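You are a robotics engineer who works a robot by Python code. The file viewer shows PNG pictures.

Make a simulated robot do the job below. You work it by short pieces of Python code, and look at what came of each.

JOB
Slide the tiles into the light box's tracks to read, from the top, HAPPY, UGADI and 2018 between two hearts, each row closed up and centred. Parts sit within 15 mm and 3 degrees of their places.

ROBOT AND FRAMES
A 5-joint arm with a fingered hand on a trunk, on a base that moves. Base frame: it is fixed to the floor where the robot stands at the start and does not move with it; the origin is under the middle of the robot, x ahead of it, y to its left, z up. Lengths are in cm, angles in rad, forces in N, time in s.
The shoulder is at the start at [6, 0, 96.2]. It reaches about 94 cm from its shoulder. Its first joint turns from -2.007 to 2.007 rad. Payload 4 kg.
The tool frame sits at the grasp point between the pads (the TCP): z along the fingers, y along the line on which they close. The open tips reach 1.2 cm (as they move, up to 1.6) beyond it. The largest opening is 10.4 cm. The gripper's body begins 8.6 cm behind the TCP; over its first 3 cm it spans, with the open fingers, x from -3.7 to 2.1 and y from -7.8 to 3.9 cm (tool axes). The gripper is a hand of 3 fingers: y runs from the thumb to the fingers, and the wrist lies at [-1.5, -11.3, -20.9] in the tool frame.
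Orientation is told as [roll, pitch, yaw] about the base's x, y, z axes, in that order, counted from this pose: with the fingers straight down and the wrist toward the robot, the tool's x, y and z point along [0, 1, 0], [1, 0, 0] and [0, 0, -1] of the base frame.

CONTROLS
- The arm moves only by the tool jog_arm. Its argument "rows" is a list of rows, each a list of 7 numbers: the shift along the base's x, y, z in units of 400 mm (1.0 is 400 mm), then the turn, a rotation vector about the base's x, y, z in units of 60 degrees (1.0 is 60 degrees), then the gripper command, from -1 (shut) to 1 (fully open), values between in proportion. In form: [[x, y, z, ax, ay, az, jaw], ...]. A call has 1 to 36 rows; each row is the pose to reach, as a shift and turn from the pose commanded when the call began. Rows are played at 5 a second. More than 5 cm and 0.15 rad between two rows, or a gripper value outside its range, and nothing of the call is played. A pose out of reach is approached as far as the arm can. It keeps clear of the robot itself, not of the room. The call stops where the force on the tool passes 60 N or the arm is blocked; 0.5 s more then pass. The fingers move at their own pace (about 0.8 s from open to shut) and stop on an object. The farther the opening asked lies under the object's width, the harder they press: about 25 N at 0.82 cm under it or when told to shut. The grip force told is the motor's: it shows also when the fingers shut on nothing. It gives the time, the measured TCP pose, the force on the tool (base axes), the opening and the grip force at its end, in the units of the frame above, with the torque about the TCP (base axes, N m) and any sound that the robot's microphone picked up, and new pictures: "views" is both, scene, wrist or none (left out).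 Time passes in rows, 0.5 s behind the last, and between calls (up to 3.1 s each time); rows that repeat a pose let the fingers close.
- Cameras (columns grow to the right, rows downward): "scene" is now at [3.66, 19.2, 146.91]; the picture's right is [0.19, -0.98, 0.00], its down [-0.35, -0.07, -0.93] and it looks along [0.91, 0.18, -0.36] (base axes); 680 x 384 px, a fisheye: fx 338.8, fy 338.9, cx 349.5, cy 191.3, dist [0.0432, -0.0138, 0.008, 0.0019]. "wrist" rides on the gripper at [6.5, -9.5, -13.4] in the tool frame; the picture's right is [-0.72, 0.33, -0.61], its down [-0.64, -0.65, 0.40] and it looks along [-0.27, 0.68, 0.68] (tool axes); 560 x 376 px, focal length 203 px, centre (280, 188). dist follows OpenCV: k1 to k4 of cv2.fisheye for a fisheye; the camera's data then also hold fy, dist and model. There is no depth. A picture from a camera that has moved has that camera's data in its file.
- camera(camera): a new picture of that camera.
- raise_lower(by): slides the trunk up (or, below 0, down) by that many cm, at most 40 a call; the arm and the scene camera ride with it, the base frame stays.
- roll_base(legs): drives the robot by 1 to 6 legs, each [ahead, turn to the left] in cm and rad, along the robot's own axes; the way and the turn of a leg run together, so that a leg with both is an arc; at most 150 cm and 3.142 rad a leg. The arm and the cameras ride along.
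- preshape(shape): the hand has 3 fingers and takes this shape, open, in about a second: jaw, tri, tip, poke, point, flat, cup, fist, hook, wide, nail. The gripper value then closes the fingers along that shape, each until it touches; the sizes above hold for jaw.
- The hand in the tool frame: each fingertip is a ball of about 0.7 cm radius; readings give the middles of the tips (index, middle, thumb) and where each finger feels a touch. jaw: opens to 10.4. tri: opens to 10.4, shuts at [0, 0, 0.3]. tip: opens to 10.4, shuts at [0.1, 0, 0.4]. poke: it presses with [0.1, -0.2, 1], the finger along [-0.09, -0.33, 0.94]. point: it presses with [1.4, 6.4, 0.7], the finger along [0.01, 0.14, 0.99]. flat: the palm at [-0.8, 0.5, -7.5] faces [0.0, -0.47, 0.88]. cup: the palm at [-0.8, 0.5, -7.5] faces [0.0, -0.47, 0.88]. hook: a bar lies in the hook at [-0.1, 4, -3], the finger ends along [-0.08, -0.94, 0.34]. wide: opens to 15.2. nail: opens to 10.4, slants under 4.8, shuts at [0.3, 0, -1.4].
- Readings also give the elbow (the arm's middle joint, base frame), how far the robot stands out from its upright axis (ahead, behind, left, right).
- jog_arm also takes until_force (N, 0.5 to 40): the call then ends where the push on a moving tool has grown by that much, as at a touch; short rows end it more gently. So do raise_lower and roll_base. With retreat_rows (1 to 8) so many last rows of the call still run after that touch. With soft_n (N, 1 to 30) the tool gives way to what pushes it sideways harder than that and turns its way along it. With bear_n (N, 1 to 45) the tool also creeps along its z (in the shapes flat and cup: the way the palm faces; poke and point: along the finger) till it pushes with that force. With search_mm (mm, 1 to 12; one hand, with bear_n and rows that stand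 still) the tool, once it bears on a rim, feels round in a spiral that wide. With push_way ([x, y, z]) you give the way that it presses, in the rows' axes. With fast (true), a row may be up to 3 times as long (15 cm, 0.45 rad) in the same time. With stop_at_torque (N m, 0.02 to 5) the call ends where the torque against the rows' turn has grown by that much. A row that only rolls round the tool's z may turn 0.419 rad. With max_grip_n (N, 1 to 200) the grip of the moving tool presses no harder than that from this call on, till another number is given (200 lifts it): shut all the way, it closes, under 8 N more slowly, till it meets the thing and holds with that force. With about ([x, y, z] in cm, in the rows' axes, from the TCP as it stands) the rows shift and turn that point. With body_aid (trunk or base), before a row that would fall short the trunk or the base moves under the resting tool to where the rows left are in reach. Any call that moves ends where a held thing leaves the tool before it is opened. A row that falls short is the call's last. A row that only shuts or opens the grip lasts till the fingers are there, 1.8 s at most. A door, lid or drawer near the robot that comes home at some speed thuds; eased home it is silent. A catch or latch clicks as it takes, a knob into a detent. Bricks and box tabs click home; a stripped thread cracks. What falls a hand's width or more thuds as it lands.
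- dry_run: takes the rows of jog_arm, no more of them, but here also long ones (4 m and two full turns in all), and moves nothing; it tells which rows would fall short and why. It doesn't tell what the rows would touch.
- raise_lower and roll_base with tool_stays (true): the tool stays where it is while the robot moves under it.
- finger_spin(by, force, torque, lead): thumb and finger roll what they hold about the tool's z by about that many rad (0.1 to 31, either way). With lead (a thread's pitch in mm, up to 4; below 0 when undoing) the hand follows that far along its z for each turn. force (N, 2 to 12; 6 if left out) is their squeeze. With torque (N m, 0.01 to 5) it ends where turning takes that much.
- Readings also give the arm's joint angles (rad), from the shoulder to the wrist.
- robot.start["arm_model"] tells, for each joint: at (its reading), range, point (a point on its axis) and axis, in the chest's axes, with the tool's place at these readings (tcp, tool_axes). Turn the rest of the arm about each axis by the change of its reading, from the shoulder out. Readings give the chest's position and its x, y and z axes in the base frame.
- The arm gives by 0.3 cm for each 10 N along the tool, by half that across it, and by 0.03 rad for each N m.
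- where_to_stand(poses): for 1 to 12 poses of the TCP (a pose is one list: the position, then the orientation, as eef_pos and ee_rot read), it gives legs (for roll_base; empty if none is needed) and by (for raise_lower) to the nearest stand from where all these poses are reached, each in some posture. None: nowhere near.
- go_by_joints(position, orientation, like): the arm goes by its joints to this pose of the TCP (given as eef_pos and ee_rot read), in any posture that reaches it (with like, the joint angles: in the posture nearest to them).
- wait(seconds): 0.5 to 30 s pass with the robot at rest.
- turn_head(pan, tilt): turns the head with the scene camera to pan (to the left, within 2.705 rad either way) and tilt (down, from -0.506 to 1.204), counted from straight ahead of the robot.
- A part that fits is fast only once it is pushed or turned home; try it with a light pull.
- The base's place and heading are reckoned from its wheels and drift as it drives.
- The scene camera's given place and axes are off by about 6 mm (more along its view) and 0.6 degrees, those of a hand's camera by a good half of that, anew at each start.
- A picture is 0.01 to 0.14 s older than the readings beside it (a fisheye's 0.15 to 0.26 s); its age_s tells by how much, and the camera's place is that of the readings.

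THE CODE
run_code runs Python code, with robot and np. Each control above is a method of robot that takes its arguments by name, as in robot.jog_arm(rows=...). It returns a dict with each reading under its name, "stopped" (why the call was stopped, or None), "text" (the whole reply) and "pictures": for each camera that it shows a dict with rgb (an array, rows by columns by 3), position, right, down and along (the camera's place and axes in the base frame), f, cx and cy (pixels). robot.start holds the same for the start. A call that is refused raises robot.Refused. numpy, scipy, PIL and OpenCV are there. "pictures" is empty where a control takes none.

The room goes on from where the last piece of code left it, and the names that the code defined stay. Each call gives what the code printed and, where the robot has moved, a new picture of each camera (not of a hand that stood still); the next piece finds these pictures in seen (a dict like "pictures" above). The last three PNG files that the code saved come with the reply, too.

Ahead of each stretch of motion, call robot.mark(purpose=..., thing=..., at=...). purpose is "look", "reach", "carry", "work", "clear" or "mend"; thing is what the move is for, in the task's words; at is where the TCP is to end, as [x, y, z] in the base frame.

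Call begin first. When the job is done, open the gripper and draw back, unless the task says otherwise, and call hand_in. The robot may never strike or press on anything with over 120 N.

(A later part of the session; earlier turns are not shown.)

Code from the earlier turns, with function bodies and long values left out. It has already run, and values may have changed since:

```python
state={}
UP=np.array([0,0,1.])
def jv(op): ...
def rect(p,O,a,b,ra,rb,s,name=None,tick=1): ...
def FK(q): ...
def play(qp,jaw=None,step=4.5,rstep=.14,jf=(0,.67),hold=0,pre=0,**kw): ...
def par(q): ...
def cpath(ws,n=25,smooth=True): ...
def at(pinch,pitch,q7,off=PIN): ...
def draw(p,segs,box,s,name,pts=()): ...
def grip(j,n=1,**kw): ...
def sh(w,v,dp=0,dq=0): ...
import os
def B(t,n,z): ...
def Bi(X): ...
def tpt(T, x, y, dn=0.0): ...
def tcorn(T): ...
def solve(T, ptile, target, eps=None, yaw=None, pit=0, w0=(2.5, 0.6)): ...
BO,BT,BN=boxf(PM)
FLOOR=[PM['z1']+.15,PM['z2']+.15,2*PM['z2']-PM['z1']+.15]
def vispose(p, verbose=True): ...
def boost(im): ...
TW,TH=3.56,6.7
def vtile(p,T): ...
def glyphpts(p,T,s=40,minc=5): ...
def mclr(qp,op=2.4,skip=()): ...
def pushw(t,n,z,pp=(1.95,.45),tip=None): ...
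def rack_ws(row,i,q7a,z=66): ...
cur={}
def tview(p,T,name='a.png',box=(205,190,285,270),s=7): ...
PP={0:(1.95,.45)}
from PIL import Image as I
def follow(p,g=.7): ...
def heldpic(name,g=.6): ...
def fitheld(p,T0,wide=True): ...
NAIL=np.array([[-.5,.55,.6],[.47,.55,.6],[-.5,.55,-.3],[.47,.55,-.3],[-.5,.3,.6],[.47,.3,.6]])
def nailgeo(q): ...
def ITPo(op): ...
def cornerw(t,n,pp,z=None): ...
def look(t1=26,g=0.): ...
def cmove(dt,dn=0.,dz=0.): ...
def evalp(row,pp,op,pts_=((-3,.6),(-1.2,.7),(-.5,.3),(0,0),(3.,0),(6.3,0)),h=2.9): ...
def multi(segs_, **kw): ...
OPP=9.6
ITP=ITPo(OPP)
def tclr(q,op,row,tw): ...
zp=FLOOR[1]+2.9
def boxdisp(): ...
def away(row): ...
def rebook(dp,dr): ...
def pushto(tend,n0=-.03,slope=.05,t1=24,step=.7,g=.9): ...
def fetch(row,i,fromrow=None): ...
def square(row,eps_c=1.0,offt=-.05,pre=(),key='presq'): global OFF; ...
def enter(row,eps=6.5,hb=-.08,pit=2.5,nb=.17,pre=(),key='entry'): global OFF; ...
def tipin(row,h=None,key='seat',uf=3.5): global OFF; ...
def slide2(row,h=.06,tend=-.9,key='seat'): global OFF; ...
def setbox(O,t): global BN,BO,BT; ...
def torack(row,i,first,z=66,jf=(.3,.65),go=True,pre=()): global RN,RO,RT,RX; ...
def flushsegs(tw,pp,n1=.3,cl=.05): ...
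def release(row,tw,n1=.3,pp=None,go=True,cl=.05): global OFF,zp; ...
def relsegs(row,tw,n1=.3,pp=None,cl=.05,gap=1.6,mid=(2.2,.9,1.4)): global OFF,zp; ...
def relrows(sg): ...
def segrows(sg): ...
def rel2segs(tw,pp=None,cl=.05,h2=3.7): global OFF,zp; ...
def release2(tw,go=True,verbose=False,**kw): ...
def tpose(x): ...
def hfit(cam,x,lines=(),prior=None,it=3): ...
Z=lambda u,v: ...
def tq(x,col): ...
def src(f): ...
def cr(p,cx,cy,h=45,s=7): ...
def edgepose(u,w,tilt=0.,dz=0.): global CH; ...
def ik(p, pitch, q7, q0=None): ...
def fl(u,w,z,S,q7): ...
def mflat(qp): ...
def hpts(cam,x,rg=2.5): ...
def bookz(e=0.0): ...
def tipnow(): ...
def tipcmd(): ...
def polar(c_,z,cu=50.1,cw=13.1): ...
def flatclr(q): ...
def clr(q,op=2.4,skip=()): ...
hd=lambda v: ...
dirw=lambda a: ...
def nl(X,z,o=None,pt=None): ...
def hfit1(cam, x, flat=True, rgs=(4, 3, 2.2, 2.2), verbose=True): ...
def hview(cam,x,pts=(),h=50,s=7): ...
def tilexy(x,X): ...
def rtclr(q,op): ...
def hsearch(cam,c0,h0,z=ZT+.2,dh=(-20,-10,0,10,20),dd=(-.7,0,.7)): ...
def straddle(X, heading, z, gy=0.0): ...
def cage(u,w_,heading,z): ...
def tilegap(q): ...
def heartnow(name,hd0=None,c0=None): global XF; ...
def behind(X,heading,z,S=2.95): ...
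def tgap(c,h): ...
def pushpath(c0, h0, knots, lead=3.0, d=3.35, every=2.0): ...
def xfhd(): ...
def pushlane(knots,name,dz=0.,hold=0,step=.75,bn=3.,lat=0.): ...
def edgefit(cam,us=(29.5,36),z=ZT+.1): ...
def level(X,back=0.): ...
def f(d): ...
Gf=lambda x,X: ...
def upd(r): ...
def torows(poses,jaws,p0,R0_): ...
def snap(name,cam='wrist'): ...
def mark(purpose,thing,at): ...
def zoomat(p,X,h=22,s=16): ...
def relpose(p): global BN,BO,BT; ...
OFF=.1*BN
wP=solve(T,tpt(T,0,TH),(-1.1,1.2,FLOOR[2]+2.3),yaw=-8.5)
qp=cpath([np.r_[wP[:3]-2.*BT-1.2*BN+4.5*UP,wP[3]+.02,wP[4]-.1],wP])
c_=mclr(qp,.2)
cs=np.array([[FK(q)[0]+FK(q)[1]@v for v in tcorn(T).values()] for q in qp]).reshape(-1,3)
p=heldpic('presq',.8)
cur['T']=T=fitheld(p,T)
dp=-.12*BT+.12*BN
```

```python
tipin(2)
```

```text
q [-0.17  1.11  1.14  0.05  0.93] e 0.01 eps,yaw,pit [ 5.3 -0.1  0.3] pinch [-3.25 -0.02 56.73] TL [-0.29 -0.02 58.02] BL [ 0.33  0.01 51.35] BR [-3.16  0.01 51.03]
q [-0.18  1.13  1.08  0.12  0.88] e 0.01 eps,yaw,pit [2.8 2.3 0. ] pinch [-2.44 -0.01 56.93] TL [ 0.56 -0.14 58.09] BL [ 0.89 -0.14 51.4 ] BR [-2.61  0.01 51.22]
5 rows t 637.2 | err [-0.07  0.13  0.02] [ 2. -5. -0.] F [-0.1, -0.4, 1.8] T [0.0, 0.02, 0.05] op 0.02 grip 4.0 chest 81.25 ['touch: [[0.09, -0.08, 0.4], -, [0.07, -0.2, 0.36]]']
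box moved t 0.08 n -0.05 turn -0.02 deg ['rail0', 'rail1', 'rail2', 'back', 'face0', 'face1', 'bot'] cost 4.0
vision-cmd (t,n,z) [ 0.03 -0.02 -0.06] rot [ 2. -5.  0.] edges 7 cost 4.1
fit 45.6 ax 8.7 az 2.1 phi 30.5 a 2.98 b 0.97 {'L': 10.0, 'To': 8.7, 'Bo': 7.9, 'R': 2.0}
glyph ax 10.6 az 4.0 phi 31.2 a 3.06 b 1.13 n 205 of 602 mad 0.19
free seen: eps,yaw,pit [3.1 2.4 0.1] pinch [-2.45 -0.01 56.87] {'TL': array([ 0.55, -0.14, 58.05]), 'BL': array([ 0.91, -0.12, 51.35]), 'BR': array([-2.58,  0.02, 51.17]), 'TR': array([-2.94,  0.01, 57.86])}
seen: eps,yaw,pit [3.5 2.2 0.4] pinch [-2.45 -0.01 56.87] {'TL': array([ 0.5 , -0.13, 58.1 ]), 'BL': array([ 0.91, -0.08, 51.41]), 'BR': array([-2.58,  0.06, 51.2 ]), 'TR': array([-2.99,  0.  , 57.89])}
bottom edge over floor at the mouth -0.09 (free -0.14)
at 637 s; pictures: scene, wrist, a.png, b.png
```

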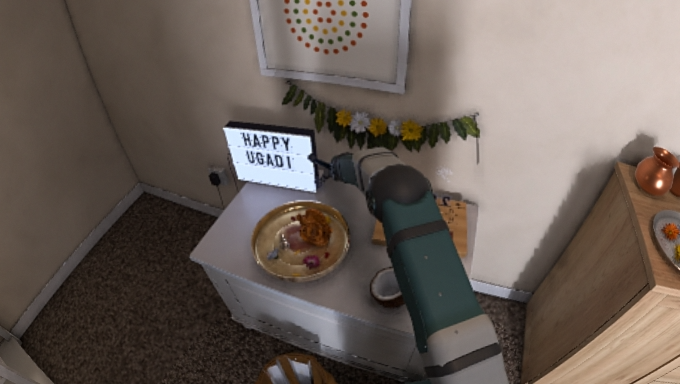

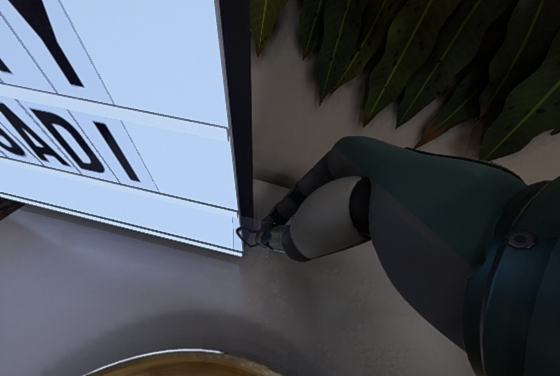

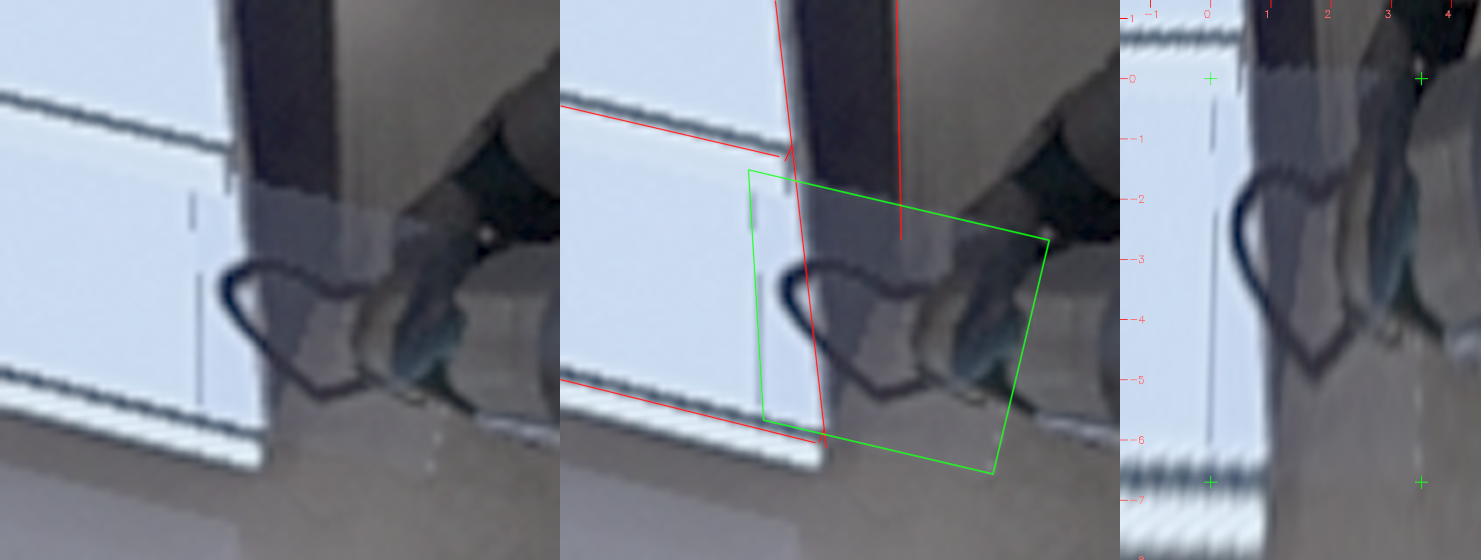

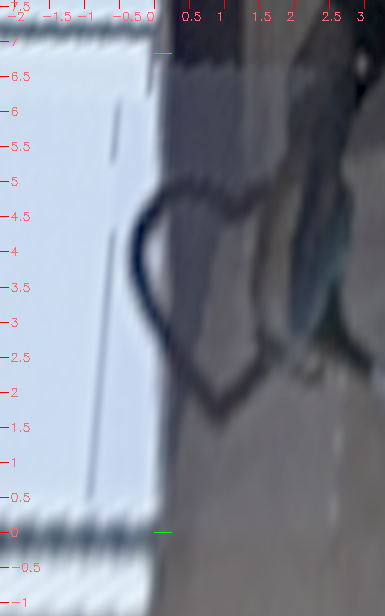

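```python
slide2(2,h=cur['h'][1]+.13,tend=-.92)
```

```text
q [-0.18  1.13  1.08  0.12  0.88] e 0.01 eps,yaw,pit [2.9 2.4 0. ] pinch [-2.32  0.01 57.02] TL [ 0.68 -0.12 58.19] BL [ 1.02 -0.12 51.49] BR [-2.47  0.02 51.32]
q [-0.2   1.15  1.03  0.15  0.87] e 0.01 eps,yaw,pit [2.4 3.7 0. ] pinch [-0.94 -0.06 57.14] TL [ 2.06 -0.26 58.28] BL [ 2.34 -0.26 51.59] BR [-1.15 -0.04 51.44]
7 rows t 638.8 | err [ 0.09  0.11 -0.06] [ 4. -4. -0.] F [-0.5, 0.7, 0.0] T [-0.01, -0.03, 0.0] op 0.02 grip 3.8 chest 81.25 ['touch: [[0.09, -0.15, 0.37], -, [0.09, -0.22, 0.28]]']
box moved t 0.03 n -0.08 turn -0.01 deg ['rail0', 'rail1', 'rail2', 'back', 'face0', 'face1', 'bot'] cost 5.4
vision-cmd (t,n,z) [ 0.09  0.07 -0.08] rot [ 4. -5. -0.] edges 7 cost 5.5
seen: eps,yaw,pit [2.7 3.7 0.1] pinch [-0.86  0.05 57.07] {'TL': array([ 2.14, -0.15, 58.22]), 'BL': array([ 2.46, -0.14, 51.53]), 'BR': array([-1.03,  0.09, 51.36]), 'TR': array([-1.35,  0.08, 58.06])}
at 639 s; pictures: scene, wrist, a.png, b.png
```

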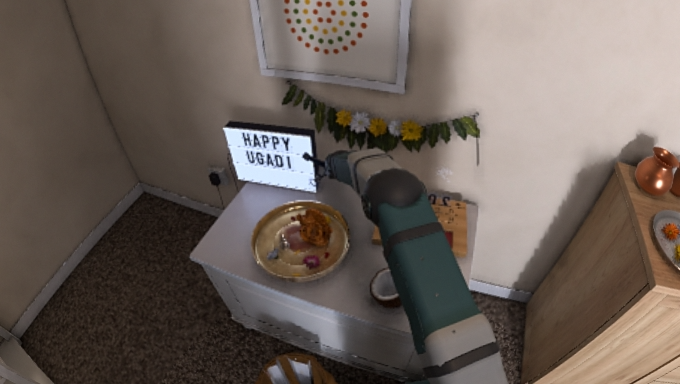

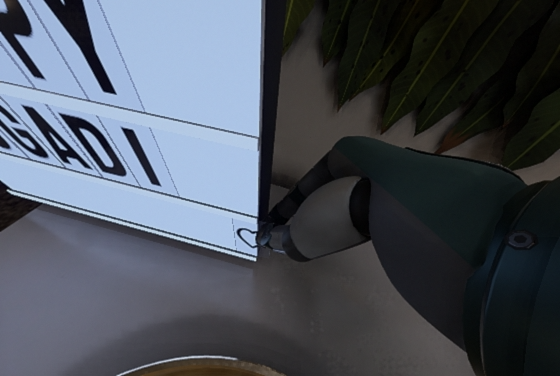

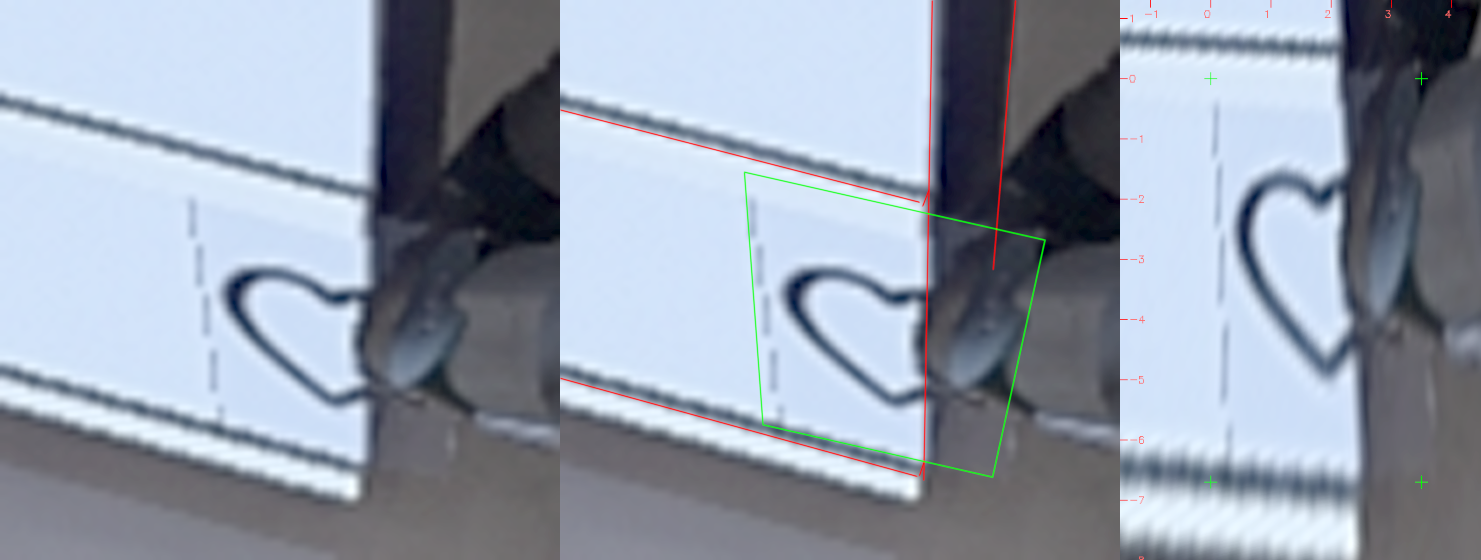

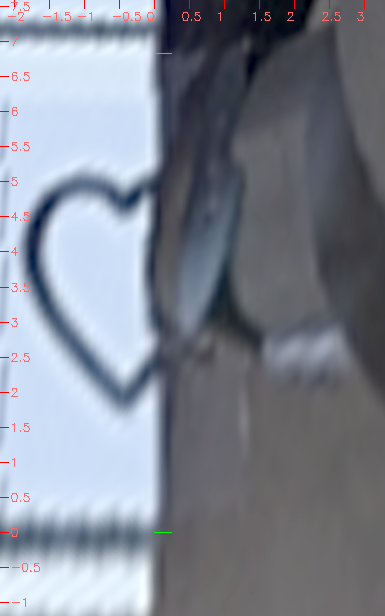

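```python
mark('clear','let go of the heart tile',state['p'])
r=grip(jv(2.6),2);print(r['fingertips'],r.get('touch'))
def tilepic(name,row=2,g=.6,t1=6):
    p=snap(name);cur[name]=p;follow(p,g);vispose(p)
    a=boost(draw(p['cam'],[],(205,185,295,275),7,None));rect(p['cam'],B(0,-.09,FLOOR[row]),-BT,UP,(-t1,4.5),(-1.2,7.8),70,'t.png',1);b=boost(np.array(I.open('t.png')));os.remove('t.png')
    I.fromarray(np.hstack([a,b[:630]])).save('a.png');return p
p=tilepic('op')
```

```text
2 rows t 640.2 | err [ 0.11  0.09 -0.04] [ 4. -4. -0.] F [0.4, 0.2, 0.5] T [0.0, 0.01, 0.01] op 2.59 grip 0.0 chest 81.25 ['mean force: [-0.18, 0.09, 0.34]']
[[0.0, 2.01, 0.41], [-0.85, -0.41, -4.67], [-0.01, -2.12, 0.24]] None
box moved t 0.01 n -0.03 turn 0.03 deg ['rail0', 'rail1', 'rail2', 'back', 'face0', 'face1', 'bot'] cost 6.1
vision-cmd (t,n,z) [ 0.1   0.08 -0.07] rot [ 4. -5. -1.] edges 7 cost 6.0
at 640 s; pictures: scene, wrist, a.png
```

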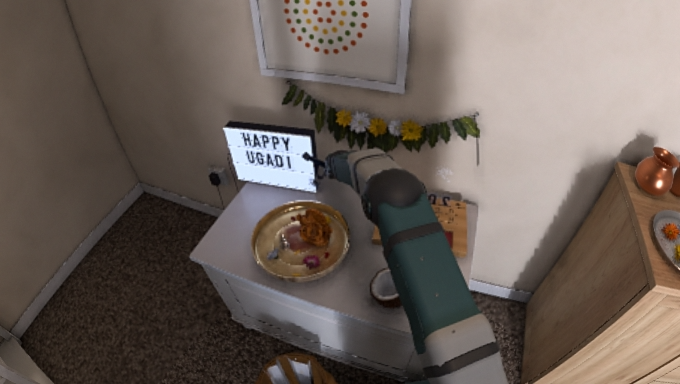

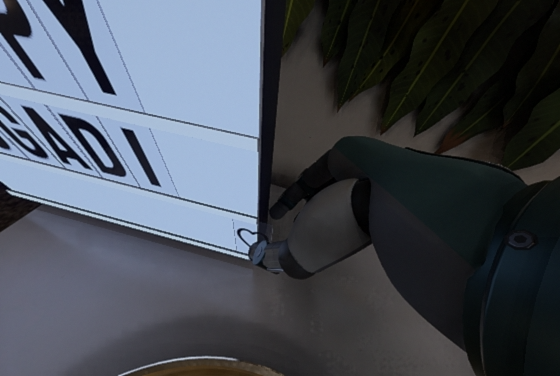

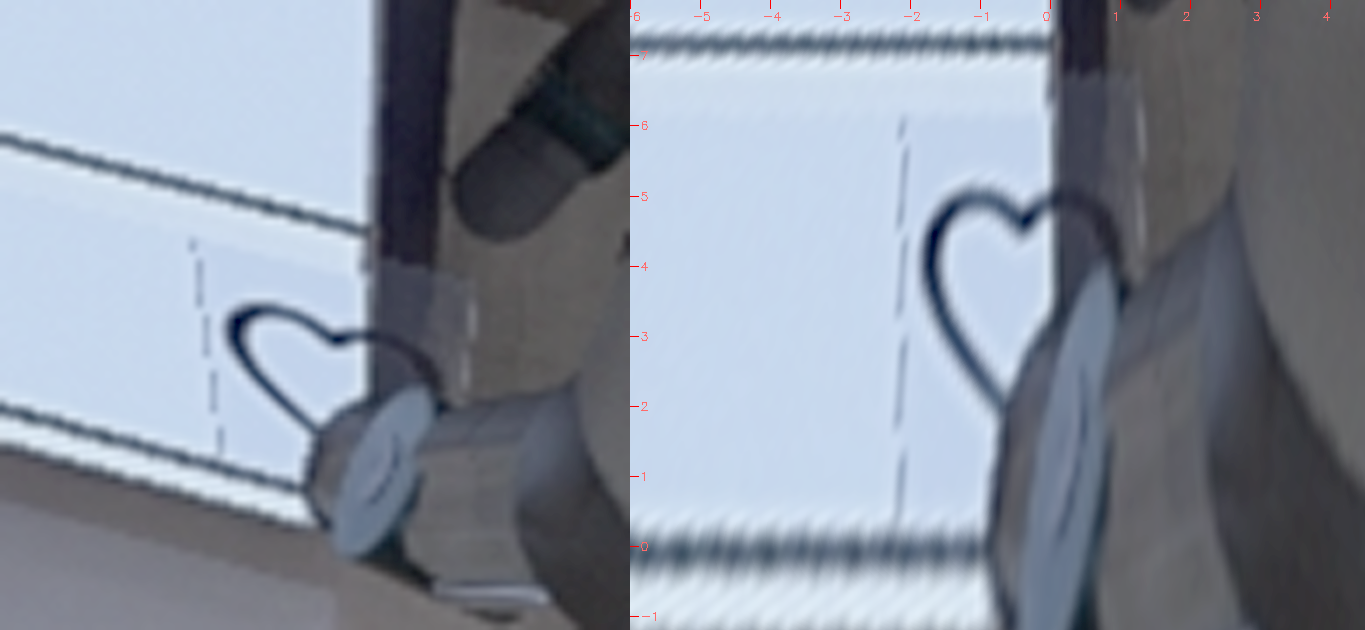

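```python
def roundsegs(tw,n1=-.2,gap=1.75,h=3.0):
    global OFF,zp
    OFF=.05*BN+.05*BT;zp=FLOOR[2]+h;w0=par(state['qc']);pp=PP[2];cur['pp']=pp
    wS=pushw(tw-gap,n1,zp,pp,ITPo(9.6));wm=sh(w0,-2.3*BT-.15*BN)
    ppm=wm[3:]*.5+wS[3:]*.5;wmid=at(B(tw-3.1,.6,zp+1.5),*ppm,ITPo(6.3))
    return [dict(ws=[wm,wmid,wS],step=2.2,rstep=.145,jaw=jv(OPP),jf=(.3,.95))]
def flush2(tw,n1=-.2,cl=.08):
    pp=PP[2];g=nailgeo(ik(pushw(-.8,-.4,zp,pp)[:3],*pp)[0]);dp=g[0];ex=max(g[2],.8);tip=ITPo(9.6)
    w2=[pushw(tw-1.,n1,zp,pp,tip),pushw(-ex-cl,n1-.05,zp,pp,tip)]
    w3=[pushw(-ex-.35,n1-.2,zp,pp,tip),pushw(-dp[0]-.65,-dp[1]-.04,zp,pp,tip)]
    return [dict(ws=w2,step=.42,hold=1),dict(ws=w3,step=.35)]
tw=-1.3;sg=roundsegs(tw);print(ITP,ITPo(9.6))
for q,op in segrows(sg):
    P_,R=FK(q);c_=clr(q,op);print('%.1f'%op,Bi(P_+R@ITPo(op)).round(2),tclr(q,op,2,tw),{k:v for k,v in c_.items() if v[0]<2.5})
g=nailgeo(ik(pushw(-.8,-.4,zp,PP[2])[:3],*PP[2])[0]);print(g)
```

```text
[0.02 5.47 0.38] [0.02 5.47 0.38]
2.6 [-1.56  2.08 56.91] [(0.93, 'thumb'), (1.31, 't1')] {'box': (1.3, 'thumb')}
2.6 [-2.43  2.06 56.92] [(1.08, 'thumb'), (1.59, 't1')] {'box': (1.8, 'thumb')}
3.1 [-3.85  2.03 56.9 ] [(2.19, 'thumb'), (2.71, 't1')] {}
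3.9 [-4.95  1.45 56.76] [(3.95, 'i1'), (4.16, 'thumb')] {}
4.4 [-5.26  1.2  56.61] [(3.98, 'i1'), (4.79, 'i2')] {}
4.8 [-5.29  1.04 56.47] [(3.81, 'i1'), (4.36, 'i2')] {}
5.2 [-5.17  0.92 56.33] [(3.51, 'i1'), (3.82, 'i2')] {'plate': (2.3, 'thumb')}
5.6 [-4.97  0.82 56.19] [(3.13, 'i1'), (3.21, 'i2')] {'plate': (2.2, 'thumb')}
6.0 [-4.69  0.74 56.07] [(2.57, 'i2'), (2.7, 'i1')] {'plate': (2.2, 't1')}
6.5 [-4.37  0.71 55.97] [(1.93, 'i2'), (2.25, 'i1')] {'plate': (2.4, 't1')}
7.0 [-4.04  0.72 55.9 ] [(1.35, 'i2'), (1.82, 'i1')] {'box': (2.4, 'i2')}
7.5 [-3.72  0.68 55.78] [(0.81, 'i2'), (1.4, 'i1')] {'box': (1.9, 'i2'), 'idol': (2.1, 'cam')}
8.0 [-3.43  0.6  55.61] [(0.37, 'i2'), (1.03, 'i1')] {'box': (1.6, 'i2'), 'idol': (1.7, 'cam')}
8.5 [-3.19  0.48 55.39] [(0.17, 'i2'), (0.72, 'i1')] {'box': (1.3, 'i2'), 'idol': (1.4, 'cam')}
9.0 [-3.    0.3  55.12] [(0.36, 'i2'), (0.54, 'i1')] {'box': (1.3, 'i2'), 'idol': (1.2, 'cam')}
9.5 [-2.88  0.11 54.82] [(0.52, 'i1'), (0.72, 'i2')] {'box': (1.5, 'i2'), 'idol': (1.4, 'cam')}
9.6 [-2.97 -0.08 54.61] [(0.72, 'i1'), (1.06, 'i2')] {'box': (1.8, 'i2'), 'idol': (1.7, 'cam')}
9.6 [-3.06 -0.2  54.49] [(0.88, 'i1'), (1.27, 'i2')] {'box': (2.0, 'i2'), 'idol': (2.0, 'cam')}
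9.6 [-3.1  -0.24 54.45] [(0.94, 'i1'), (1.34, 'i2')] {'box': (2.1, 'i1'), 'idol': (2.1, 'cam')}
(array([0.34, 0.82]), np.float64(60.170203359320745), np.float64(0.65), array([ 0.34,  0.82, -0.35]), array([[ 0.01,  0.96, -0.3 ],
       [-0.84,  0.17,  0.52],
       [-0.54, -0.24, -0.8 ]]))
at 640 s; pictures: none, as the robot has not moved
```

```python
def roundsegs(tw,n1=-.2,gap=1.7,h=3.0):
    global OFF,zp
    OFF=.05*BN+.05*BT;zp=FLOOR[2]+h;w0=par(state['qc']);pp=PP[2];cur['pp']=pp
    wS=pushw(tw-gap,n1,zp,pp,ITPo(9.6));wm=sh(w0,-2.3*BT-.15*BN)
    mix=lambda f:wm[3:]*(1-f)+wS[3:]*f
    return [dict(ws=[wm,at(B(tw-3.7,.5,zp+1.5),*mix(.5),ITPo(6.6)),at(B(tw-2.9,-.15,zp+.3),*mix(.92),ITPo(9.6)),wS],step=2.2,rstep=.145,jaw=jv(OPP),jf=(.22,.75))]
def segcheck(sg,tw,verbose=False):
    rows_=segrows(sg);cs=[clr(q,op) for q,op in rows_];c_={k:min(c[k] for c in cs) for k in cs[0]};tc=[tclr(q,op,2,tw)[0] for q,op in rows_]
    if verbose:
        for (q,op),t_ in zip(rows_,tc):P_,R=FK(q);print('%.1f'%op,Bi(P_+R@ITPo(op)).round(2),t_)
    print(len(rows_),c_,'tile',min(tc));return min(v[0] for v in c_.values()),min(tc)[0]
sg=roundsegs(tw);a_,b_=segcheck(sg,tw,True);assert a_>.9 and b_>.75
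mark('work','push the heart tile along its track',cornerw(2.9,0.,PP[2]))
r=multi(sg);print(r['fingertips'],r.get('touch'))
p=tilepic('rd');print('ball',Bi(p['vp']+p['vR']@p['tips'][0]))
```

```text
2.6 [-1.56  2.08 56.91] (0.93, 'thumb')
2.6 [-2.43  2.06 56.92] (1.08, 'thumb')
3.1 [-3.87  2.04 56.9 ] (2.2, 'thumb')
3.8 [-5.17  1.41 56.77] (4.14, 'i1')
4.3 [-5.59  1.1  56.61] (4.28, 'i1')
4.7 [-5.7   0.9  56.46] (4.17, 'i1')
5.1 [-5.64  0.74 56.32] (3.93, 'i1')
5.4 [-5.5   0.6  56.18] (3.61, 'i1')
5.8 [-5.31  0.48 56.04] (3.03, 'i2')
6.2 [-5.11  0.39 55.94] (2.49, 'i2')
6.8 [-4.94  0.4  55.88] (2.08, 'i2')
7.4 [-4.84  0.44 55.76] (1.8, 'i2')
7.9 [-4.77  0.45 55.59] (1.63, 'i2')
8.5 [-4.66  0.38 55.35] (1.56, 'i2')
9.1 [-4.48  0.19 55.06] (1.6, 'i2')
9.6 [-4.2  -0.14 54.75] (1.76, 'i2')
9.6 [-3.69 -0.26 54.57] (1.43, 'i1')
9.6 [-3.2  -0.24 54.48] (1.01, 'i1')
9.6 [-3.05 -0.24 54.45] (0.9, 'i1')
19 {'box': (1.3, 'thumb'), 'wall': (4.3, 'palm'), 'idol': (1.4, 'cam'), 'plate': (2.3, 't1'), 'table': (3.7, 'thumb'), 'coco': (17.4, 'cam')} tile (0.9, 'i1')
19 rows t 644.4 | err [ 0.05 -0.08 -0.06] [2. 3. 2.] F [0.0, -0.2, 0.0] T [-0.04, 0.01, 0.02] op 9.49 grip 0.1 chest 81.25 []
[[0.03, 5.08, 0.39], [-0.85, -0.41, -4.67], [-0.09, -5.61, 0.33]] None
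box moved t -0.02 n 0.07 turn 0.22 deg ['rail0', 'rail1', 'rail2', 'left0', 'left1', 'left2', 'bot'] cost 10.6
vision-cmd (t,n,z) [ 0.05  0.15 -0.09] rot [1. 2. 2.] edges 7 cost 10.7
ball [-3.36 -0.24 54.43]
at 644 s; pictures: scene, wrist, a.png
```

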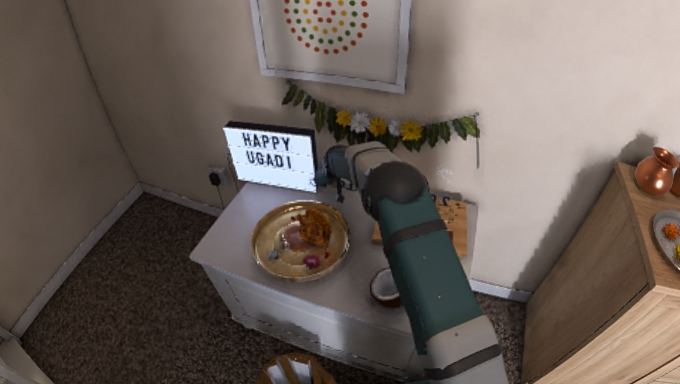

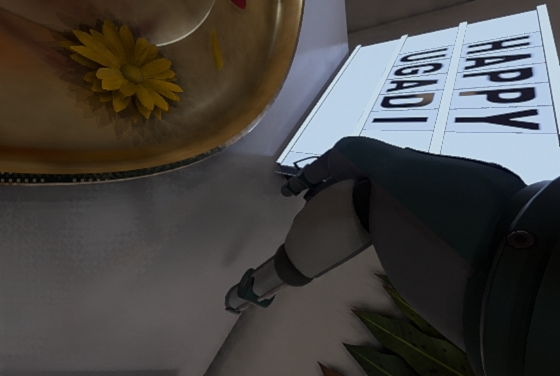

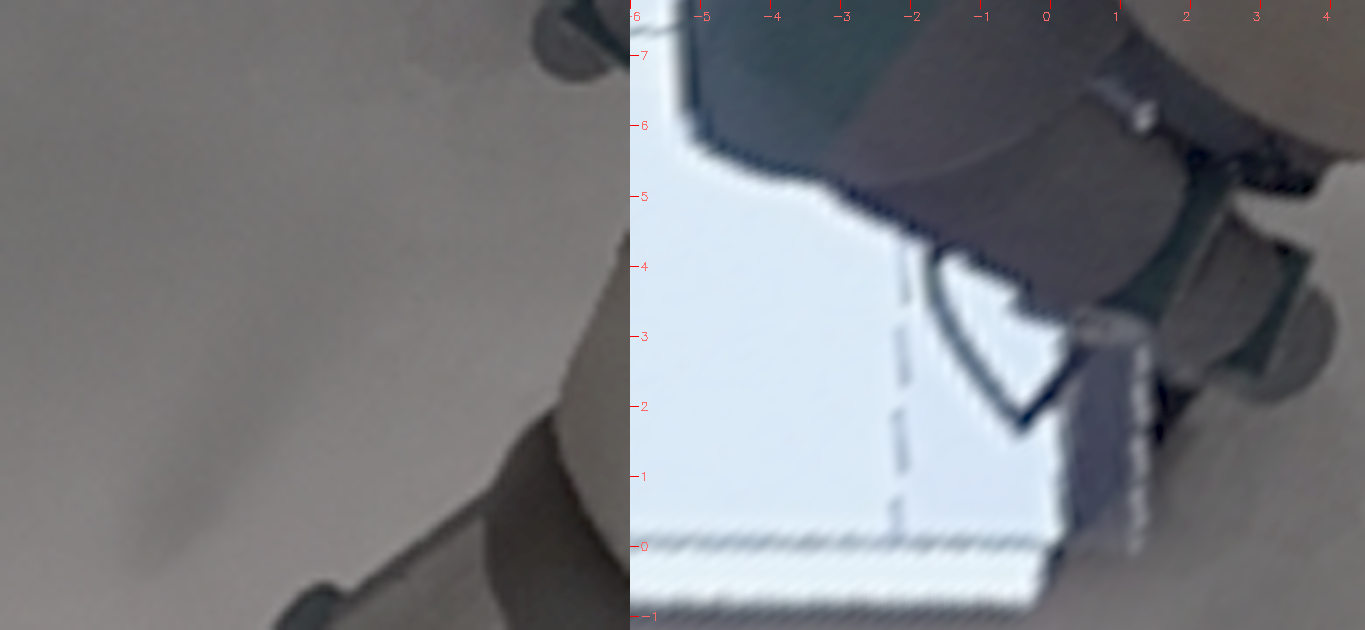

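```python
def flush2(tw,n1=-.22,cl=.05,ty=5.15):
    pp=PP[2];g=nailgeo(ik(pushw(-.8,-.4,zp,pp)[:3],*pp)[0]);dp=g[0];ex=max(g[2],.8);tip=np.array([.02,ty,.39])
    w2=[pushw(tw-.9,n1,zp,pp,tip),pushw(-ex-cl,n1-.05,zp,pp,tip)]
    w3=[pushw(-ex-.35,n1-.2,zp,pp,tip),pushw(-dp[0]-.7,-dp[1]-.06,zp,pp,tip)]
    return [dict(ws=w2,step=.42,hold=1),dict(ws=w3,step=.35)]
OFF=.08*BN+.05*BT
r=multi(flush2(tw));print(r['fingertips'],r.get('touch'))
look(t1=10,g=.6);boxdisp()
```

```text
12 rows t 647.2 | err [ 0.12  0.07 -0.05] [ 1.  3. -1.] F [0.3, 0.5, 0.8] T [0.04, 0.02, -0.01] op 9.49 grip 0.0 chest 81.25 []
[[-0.03, 5.09, 0.52], [-0.85, -0.41, -4.67], [-0.09, -5.61, 0.33]] None
box moved t -0.05 n 0.07 turn 0.10 deg ['rail0', 'rail1', 'rail2', 'left0', 'left1', 'left2', 'bot'] cost 12.0
vision-cmd (t,n,z) [ 0.1   0.04 -0.04] rot [2. 2. 0.] edges 7 cost 12.0
nail corner [-0.28 -0.1  53.99] by reading [-0.69 -0.05 53.99] tips [-0.03  5.09  0.52]
box from start: end t -0.07 n -0.60, middle t -0.17 n 0.09, turn -2.7
at 647 s; pictures: scene, wrist, a.png
```

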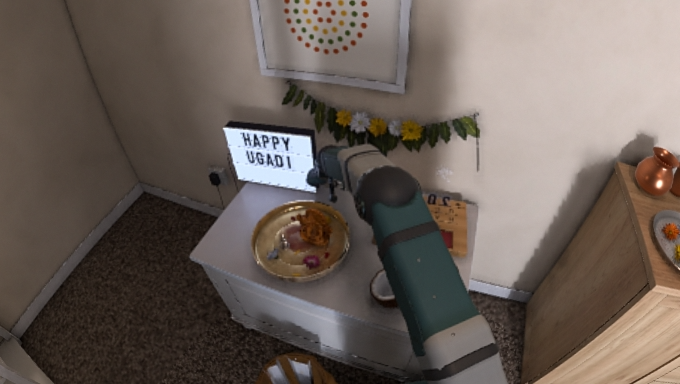

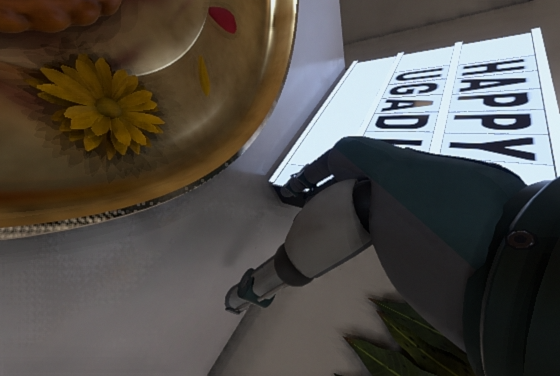

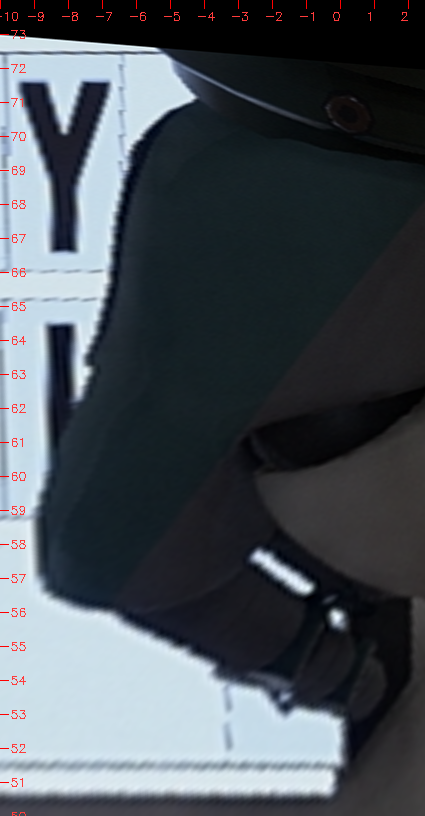

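```python
pushto(3.15,n0=-.05,t1=12);print(state['r'].get('touch'))
```

```text
7 rows t 649.0 | err [-0.    0.07 -0.12] [ 1.  3. -1.] F [0.0, 0.1, -0.7] T [0.0, -0.02, 0.0] op 9.49 grip 0.1 chest 81.25 ['touch: [[-0.47, 6.09, 0.78], -, -]']
box moved t 0.05 n 0.09 turn 0.18 deg ['rail0', 'rail1', 'rail2', 'back', 'left0', 'left1', 'face2', 'left2', 'bot'] cost 12.4
vision-cmd (t,n,z) [ 0.11  0.01 -0.15] rot [ 3.  2. -2.] edges 9 cost 12.3
nail corner [ 3.13 -0.01 53.87] by reading [ 3.06  0.03 53.85] tips [0.   5.42 0.44]
box from start: end t -0.03 n -0.52, middle t -0.12 n 0.14, turn -2.5
[[-0.47, 6.09, 0.78], None, None]
at 649 s; pictures: scene, wrist, a.png
```

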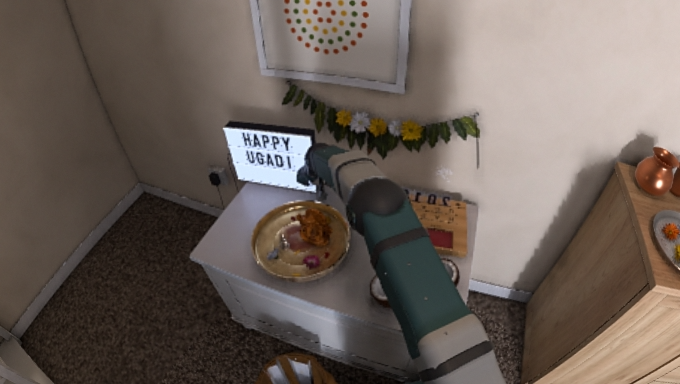

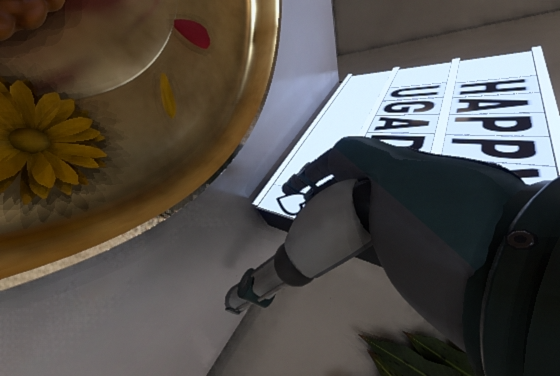

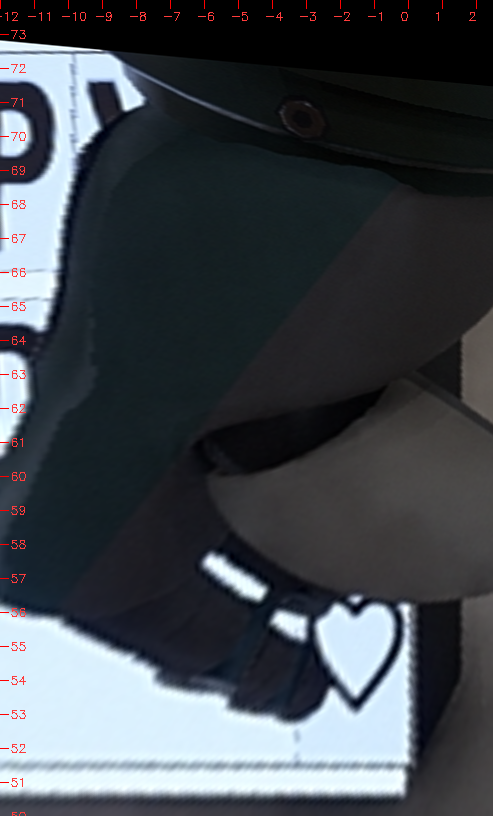

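```python
NAIL0=NAIL.copy()
NAIL=np.array([[-.5,.66,.38],[.47,.66,.38],[-.5,.6,-.4],[.47,.6,-.4],[-.5,.5,.42],[.47,.5,.42]]);NC=ITP+NAIL[0]
def ngeo(row,pp):
    q=ik(at(B(0,0,FLOOR[row]+2.6),*pp,NC)[:3],*pp)[0];M=np.stack([BT,BN,UP])@FK(q)[1];c1,c2,c3=[M@NAIL[i] for i in (0,1,2)]
    ra=lambda a:np.degrees(np.arctan2(c1[1]-a[1],a[0]-c1[0]));nrm=M[:,1]
    return 'corner',c1.round(2),'old n %.2f'%(M@NAIL0[0])[1],'ramp tip edge %.0f side edge %.0f'%(ra(c2),ra(c3)),'back normal',nrm.round(2),'x',M[:,0].round(2),'z',M[:,2].round(2)
for row,pp in ((0,PP[0]),(1,PP[1]),(2,PP[2]),(2,(2.52,-.92)),(2,(2.5,-.8)),(2,(2.5,-.65)),(2,(2.45,-.7)),(2,(2.55,-.6))):
    o=evalp(row,pp,9.6,pts_=((-1.2,.4),(0,0),(2.5,0),(4.8,0)),h=2.6);print(row,pp,*ngeo(row,pp),{k:v for k,v in o[0].items() if v[0]<2})
look(t1=12)
```

```text
0 (1.95, 0.05) corner [-0.01  0.91 -0.01] old n 0.92 ramp tip edge 33 side edge 126 back normal [0.44 0.73 0.52] x [ 0.84 -0.54  0.05] z [ 0.31  0.42 -0.85] {'box': (1.6, 'i2')}
1 (2.15, -0.45) corner [0.2  0.89 0.02] old n 0.93 ramp tip edge 48 side edge 95 back normal [0.78 0.56 0.27] x [ 0.62 -0.69 -0.36] z [-0.01  0.45 -0.89] {'box': (1.7, 'i2'), 'idol': (1.8, 'cam')}
2 (2.48, -1.08) corner [ 0.51  0.73 -0.2 ] old n 0.82 ramp tip edge 89 side edge 67 back normal [ 0.95  0.17 -0.24] x [ 0.01 -0.84 -0.54] z [-0.3   0.51 -0.8 ] {'box': (1.0, 'mid'), 'idol': (1.0, 'cam')}
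2 (2.52, -0.92) corner [ 0.43  0.77 -0.23] old n 0.83 ramp tip edge 80 side edge 61 back normal [ 0.94  0.27 -0.21] x [ 0.15 -0.87 -0.46] z [-0.31  0.4  -0.86] {'box': (0.8, 'mid'), 'idol': (1.4, 'cam')}
2 (2.5, -0.8) corner [ 0.37  0.8  -0.22] old n 0.84 ramp tip edge 73 side edge 61 back normal [ 0.92  0.36 -0.15] x [ 0.27 -0.86 -0.43] z [-0.28  0.36 -0.89] {'box': (0.8, 'mid'), 'idol': (0.9, 'cam')}
2 (2.5, -0.65) corner [ 0.29  0.83 -0.24] old n 0.84 ramp tip edge 65 side edge 60 back normal [ 0.88  0.46 -0.1 ] x [ 0.4  -0.84 -0.36] z [-0.25  0.28 -0.93] {'box': (0.7, 'i2'), 'idol': (1.1, 'cam')}
2 (2.45, -0.7) corner [ 0.32  0.83 -0.19] old n 0.86 ramp tip edge 66 side edge 66 back normal [ 0.9   0.43 -0.07] x [ 0.37 -0.83 -0.41] z [-0.24  0.34 -0.91] {'box': (0.9, 'i2'), 'idol': (0.0, 'cam')}
2 (2.55, -0.6) corner [ 0.25  0.83 -0.29] old n 0.82 ramp tip edge 63 side edge 52 back normal [ 0.86  0.49 -0.13] x [ 0.43 -0.84 -0.32] z [-0.27  0.21 -0.94] {'box': (0.4, 'i2')}
box moved t 0.00 n 0.01 turn 0.02 deg ['rail0', 'rail1', 'rail2', 'back', 'left0', 'left1', 'face2', 'left2', 'bot'] cost 12.3
vision-cmd (t,n,z) [ 0.11  0.01 -0.15] rot [ 3.  2. -2.] edges 9 cost 12.3
nail corner [ 3.29 -0.11 54.02] by reading [ 3.23 -0.07 54.  ] tips [0.   5.42 0.44]
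at 649 s; pictures: a.png
```

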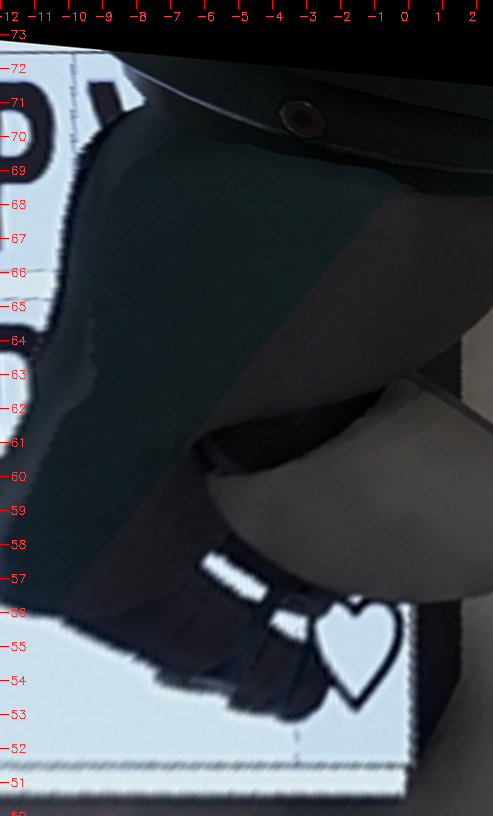

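```python
PP[2]=(2.52,-.86);OFF=.08*BT+.05*BN-.08*UP;zn=zp-.3
C=lambda t,n:cornerw(t,n,PP[2],zn)
qp=cpath([cmove(-.25,-.3),np.r_[((C(.6,-.6)+cmove(-2.6,-.5))/2)],C(-.85,-.35),C(-.7,.03)]);c_=mclr(qp,OPP,skip=('i1',));print(c_);assert min(v[0] for v in c_.values())>.5
mark('mend','set the nail behind the heart tile again',C(-.7,.03))
r=play(qp,step=.9);look(t1=8,g=.6)
```

```text
{'box': (1.2, 'i2'), 'wall': (10.6, 'mid'), 'idol': (0.7, 'cam'), 'plate': (4.7, 'i3'), 'table': (4.0, 'i1'), 'coco': (19.8, 'cam')}
7 rows t 650.8 | err [-0.11 -0.04 -0.05] [2. 2. 4.] F [-0.2, 0.7, 0.2] T [0.0, 0.03, -0.02] op 9.12 grip 0.0 chest 81.25 []
box moved t -0.07 n -0.02 turn 0.05 deg ['rail0', 'rail1', 'rail2', 'left2', 'bot'] cost 11.9
vision-cmd (t,n,z) [ 0.05 -0.07 -0.04] rot [2. 1. 3.] edges 5 cost 11.9
nail corner [-0.66 -0.09 54.19] by reading [-0.54 -0.08 54.28] tips [-0.01  5.56  0.27]
at 651 s; pictures: scene, wrist, a.png
```

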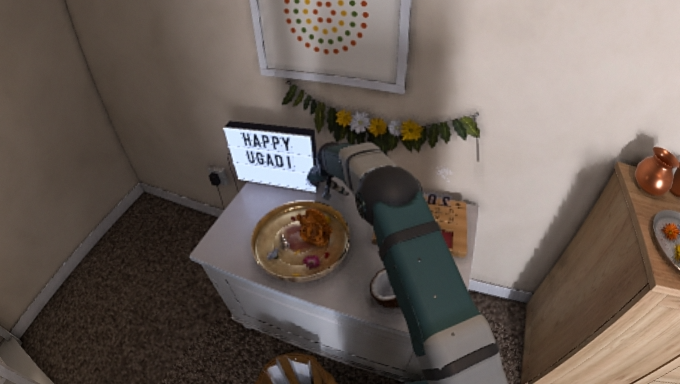

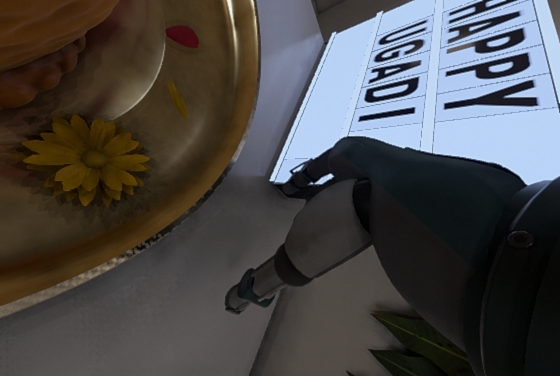

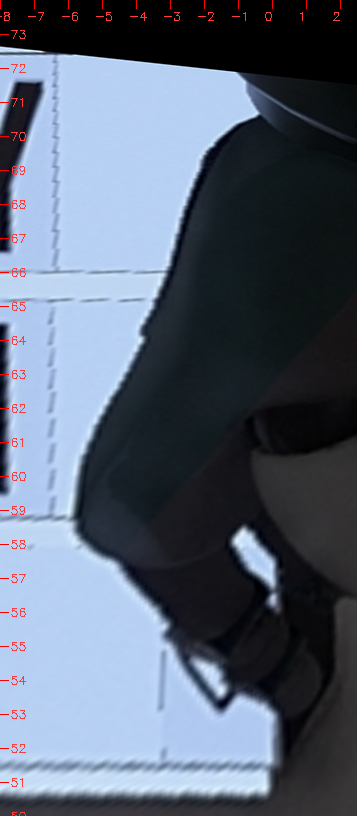

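```python
def push3(tend,te=-.2,n0=.05,slope=.035,t1=14,step=.6,g=.8):
    t,n,z=cur['nc'];o=cur['push']['off'];d0=max(te-.2-t,.12)
    et,en=(.07-o@BT),(.05-o@BN)
    ws=[cmove(d0,n0-n-.3*en),cmove(tend-t-et,n0-n-en+slope*(tend-t-d0))]
    sg=[dict(ws=ws[:1],step=.3),dict(ws=ws[1:],step=step)]
    mark('work','push the tile along its track',ws[-1])
    r=multi(sg);print(r['fingertips'][0],r.get('touch'));look(t1=t1,g=g);boxdisp()
push3(3.05)
```

```text
9 rows t 652.7 | err [ 0.12  0.   -0.03] [-2. -0.  5.] F [-0.4, -0.3, 0.1] T [0.01, 0.01, 0.02] op 9.25 grip 0.2 chest 81.25 []
[0.0, 5.55, 0.43] None
box moved t 0.04 n 0.18 turn 0.47 deg ['rail0', 'rail1', 'rail2', 'left1', 'face2', 'left2', 'bot'] cost 11.8
vision-cmd (t,n,z) [ 0.04  0.04 -0.05] rot [-1.  0.  4.] edges 7 cost 11.9
nail corner [ 2.98  0.02 54.18] by reading [ 3.03  0.08 54.13] tips [0.   5.55 0.43]
box from start: end t -0.05 n -0.39, middle t -0.13 n 0.16, turn -2.1
at 653 s; pictures: scene, wrist, a.png
```

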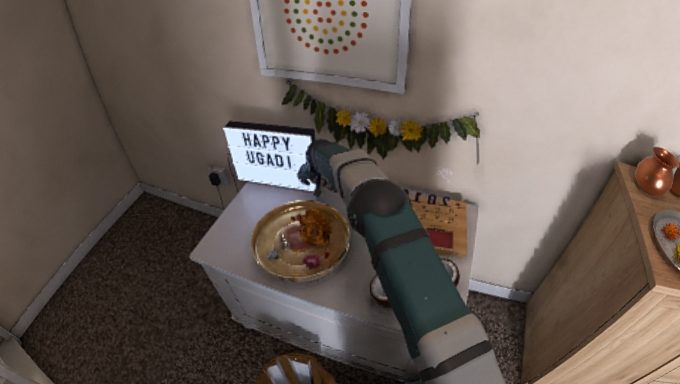

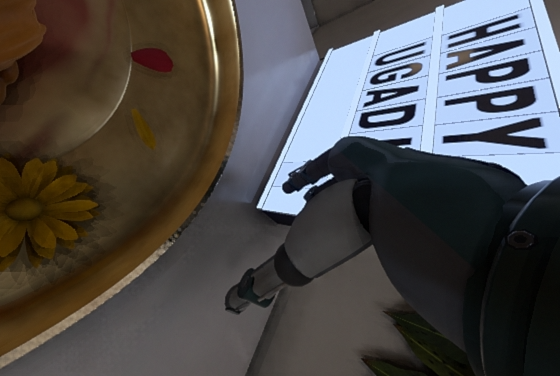

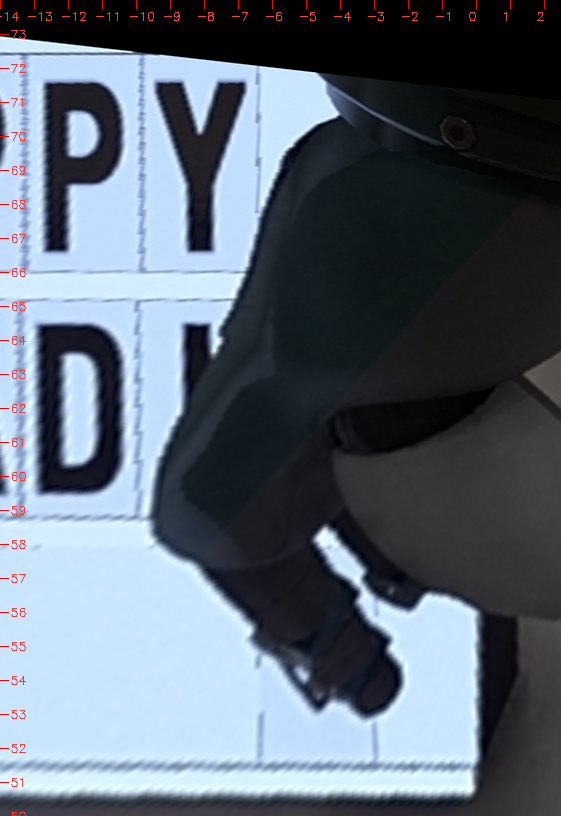

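```python
first=away(2);ws,wg=rack_ws(2,1,first[-1][4]);qp=cpath(first+ws);print(mclr(qp[:75],9.6,skip=('i1',)),mclr(qp,3.))
print('to the tiles in the rack',min(rtclr(q,9.6) for q in qp[:75]))
fetch(2,1)
```

```text
{'box': (0.9, 'mid'), 'wall': (8.8, 'thumb'), 'idol': (1.5, 'cam'), 'plate': (3.8, 't1'), 'table': (4.2, 'i1'), 'coco': (20.8, 'cam')} {'box': (0.9, 'mid'), 'wall': (2.3, 'cam'), 'idol': (1.5, 'cam'), 'plate': (3.6, 't1'), 'table': (4.3, 'thumb'), 'coco': (12.9, 'i3')}
to the tiles in the rack (10.5, 'thumb', 5)
20 {'box': (0.9, 'mid'), 'wall': (2.3, 'cam'), 'idol': (1.5, 'cam'), 'plate': (3.6, 't1'), 'table': (4.3, 'thumb'), 'coco': (12.9, 'i3')}
lowest tip over the rack 59.5
20 rows t 657.2 | err [ 0.01 -0.12  0.06] [ 1. -2. -1.] F [-0.3, 0.9, 0.3] T [0.0, 0.05, 0.02] op 2.35 grip 0.0 chest 81.25 []
rack at t 0.96 n -2.00 turn 7.25 deg, 5 labels, rms 0.01
rack at t 0.95 n -1.86 turn 7.28 deg, 5 labels, rms 0.00
4 rows t 658.3 | err [ 0.14 -0.03  0.09] [-4. -3. -3.] F [0.8, 0.0, 0.5] T [-0.01, 0.0, 0.01] op 2.35 grip 0.1 chest 81.25 []
rack at t 0.92 n -1.90 turn 7.30 deg, 6 labels, rms 0.02
pinch from slot middle [ 1.1  -0.12  3.54] read h 3.63 [0.02 1.91 0.37] [ 0.02 -2.1   0.28]
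at 658 s; pictures: scene, wrist, a.png
```

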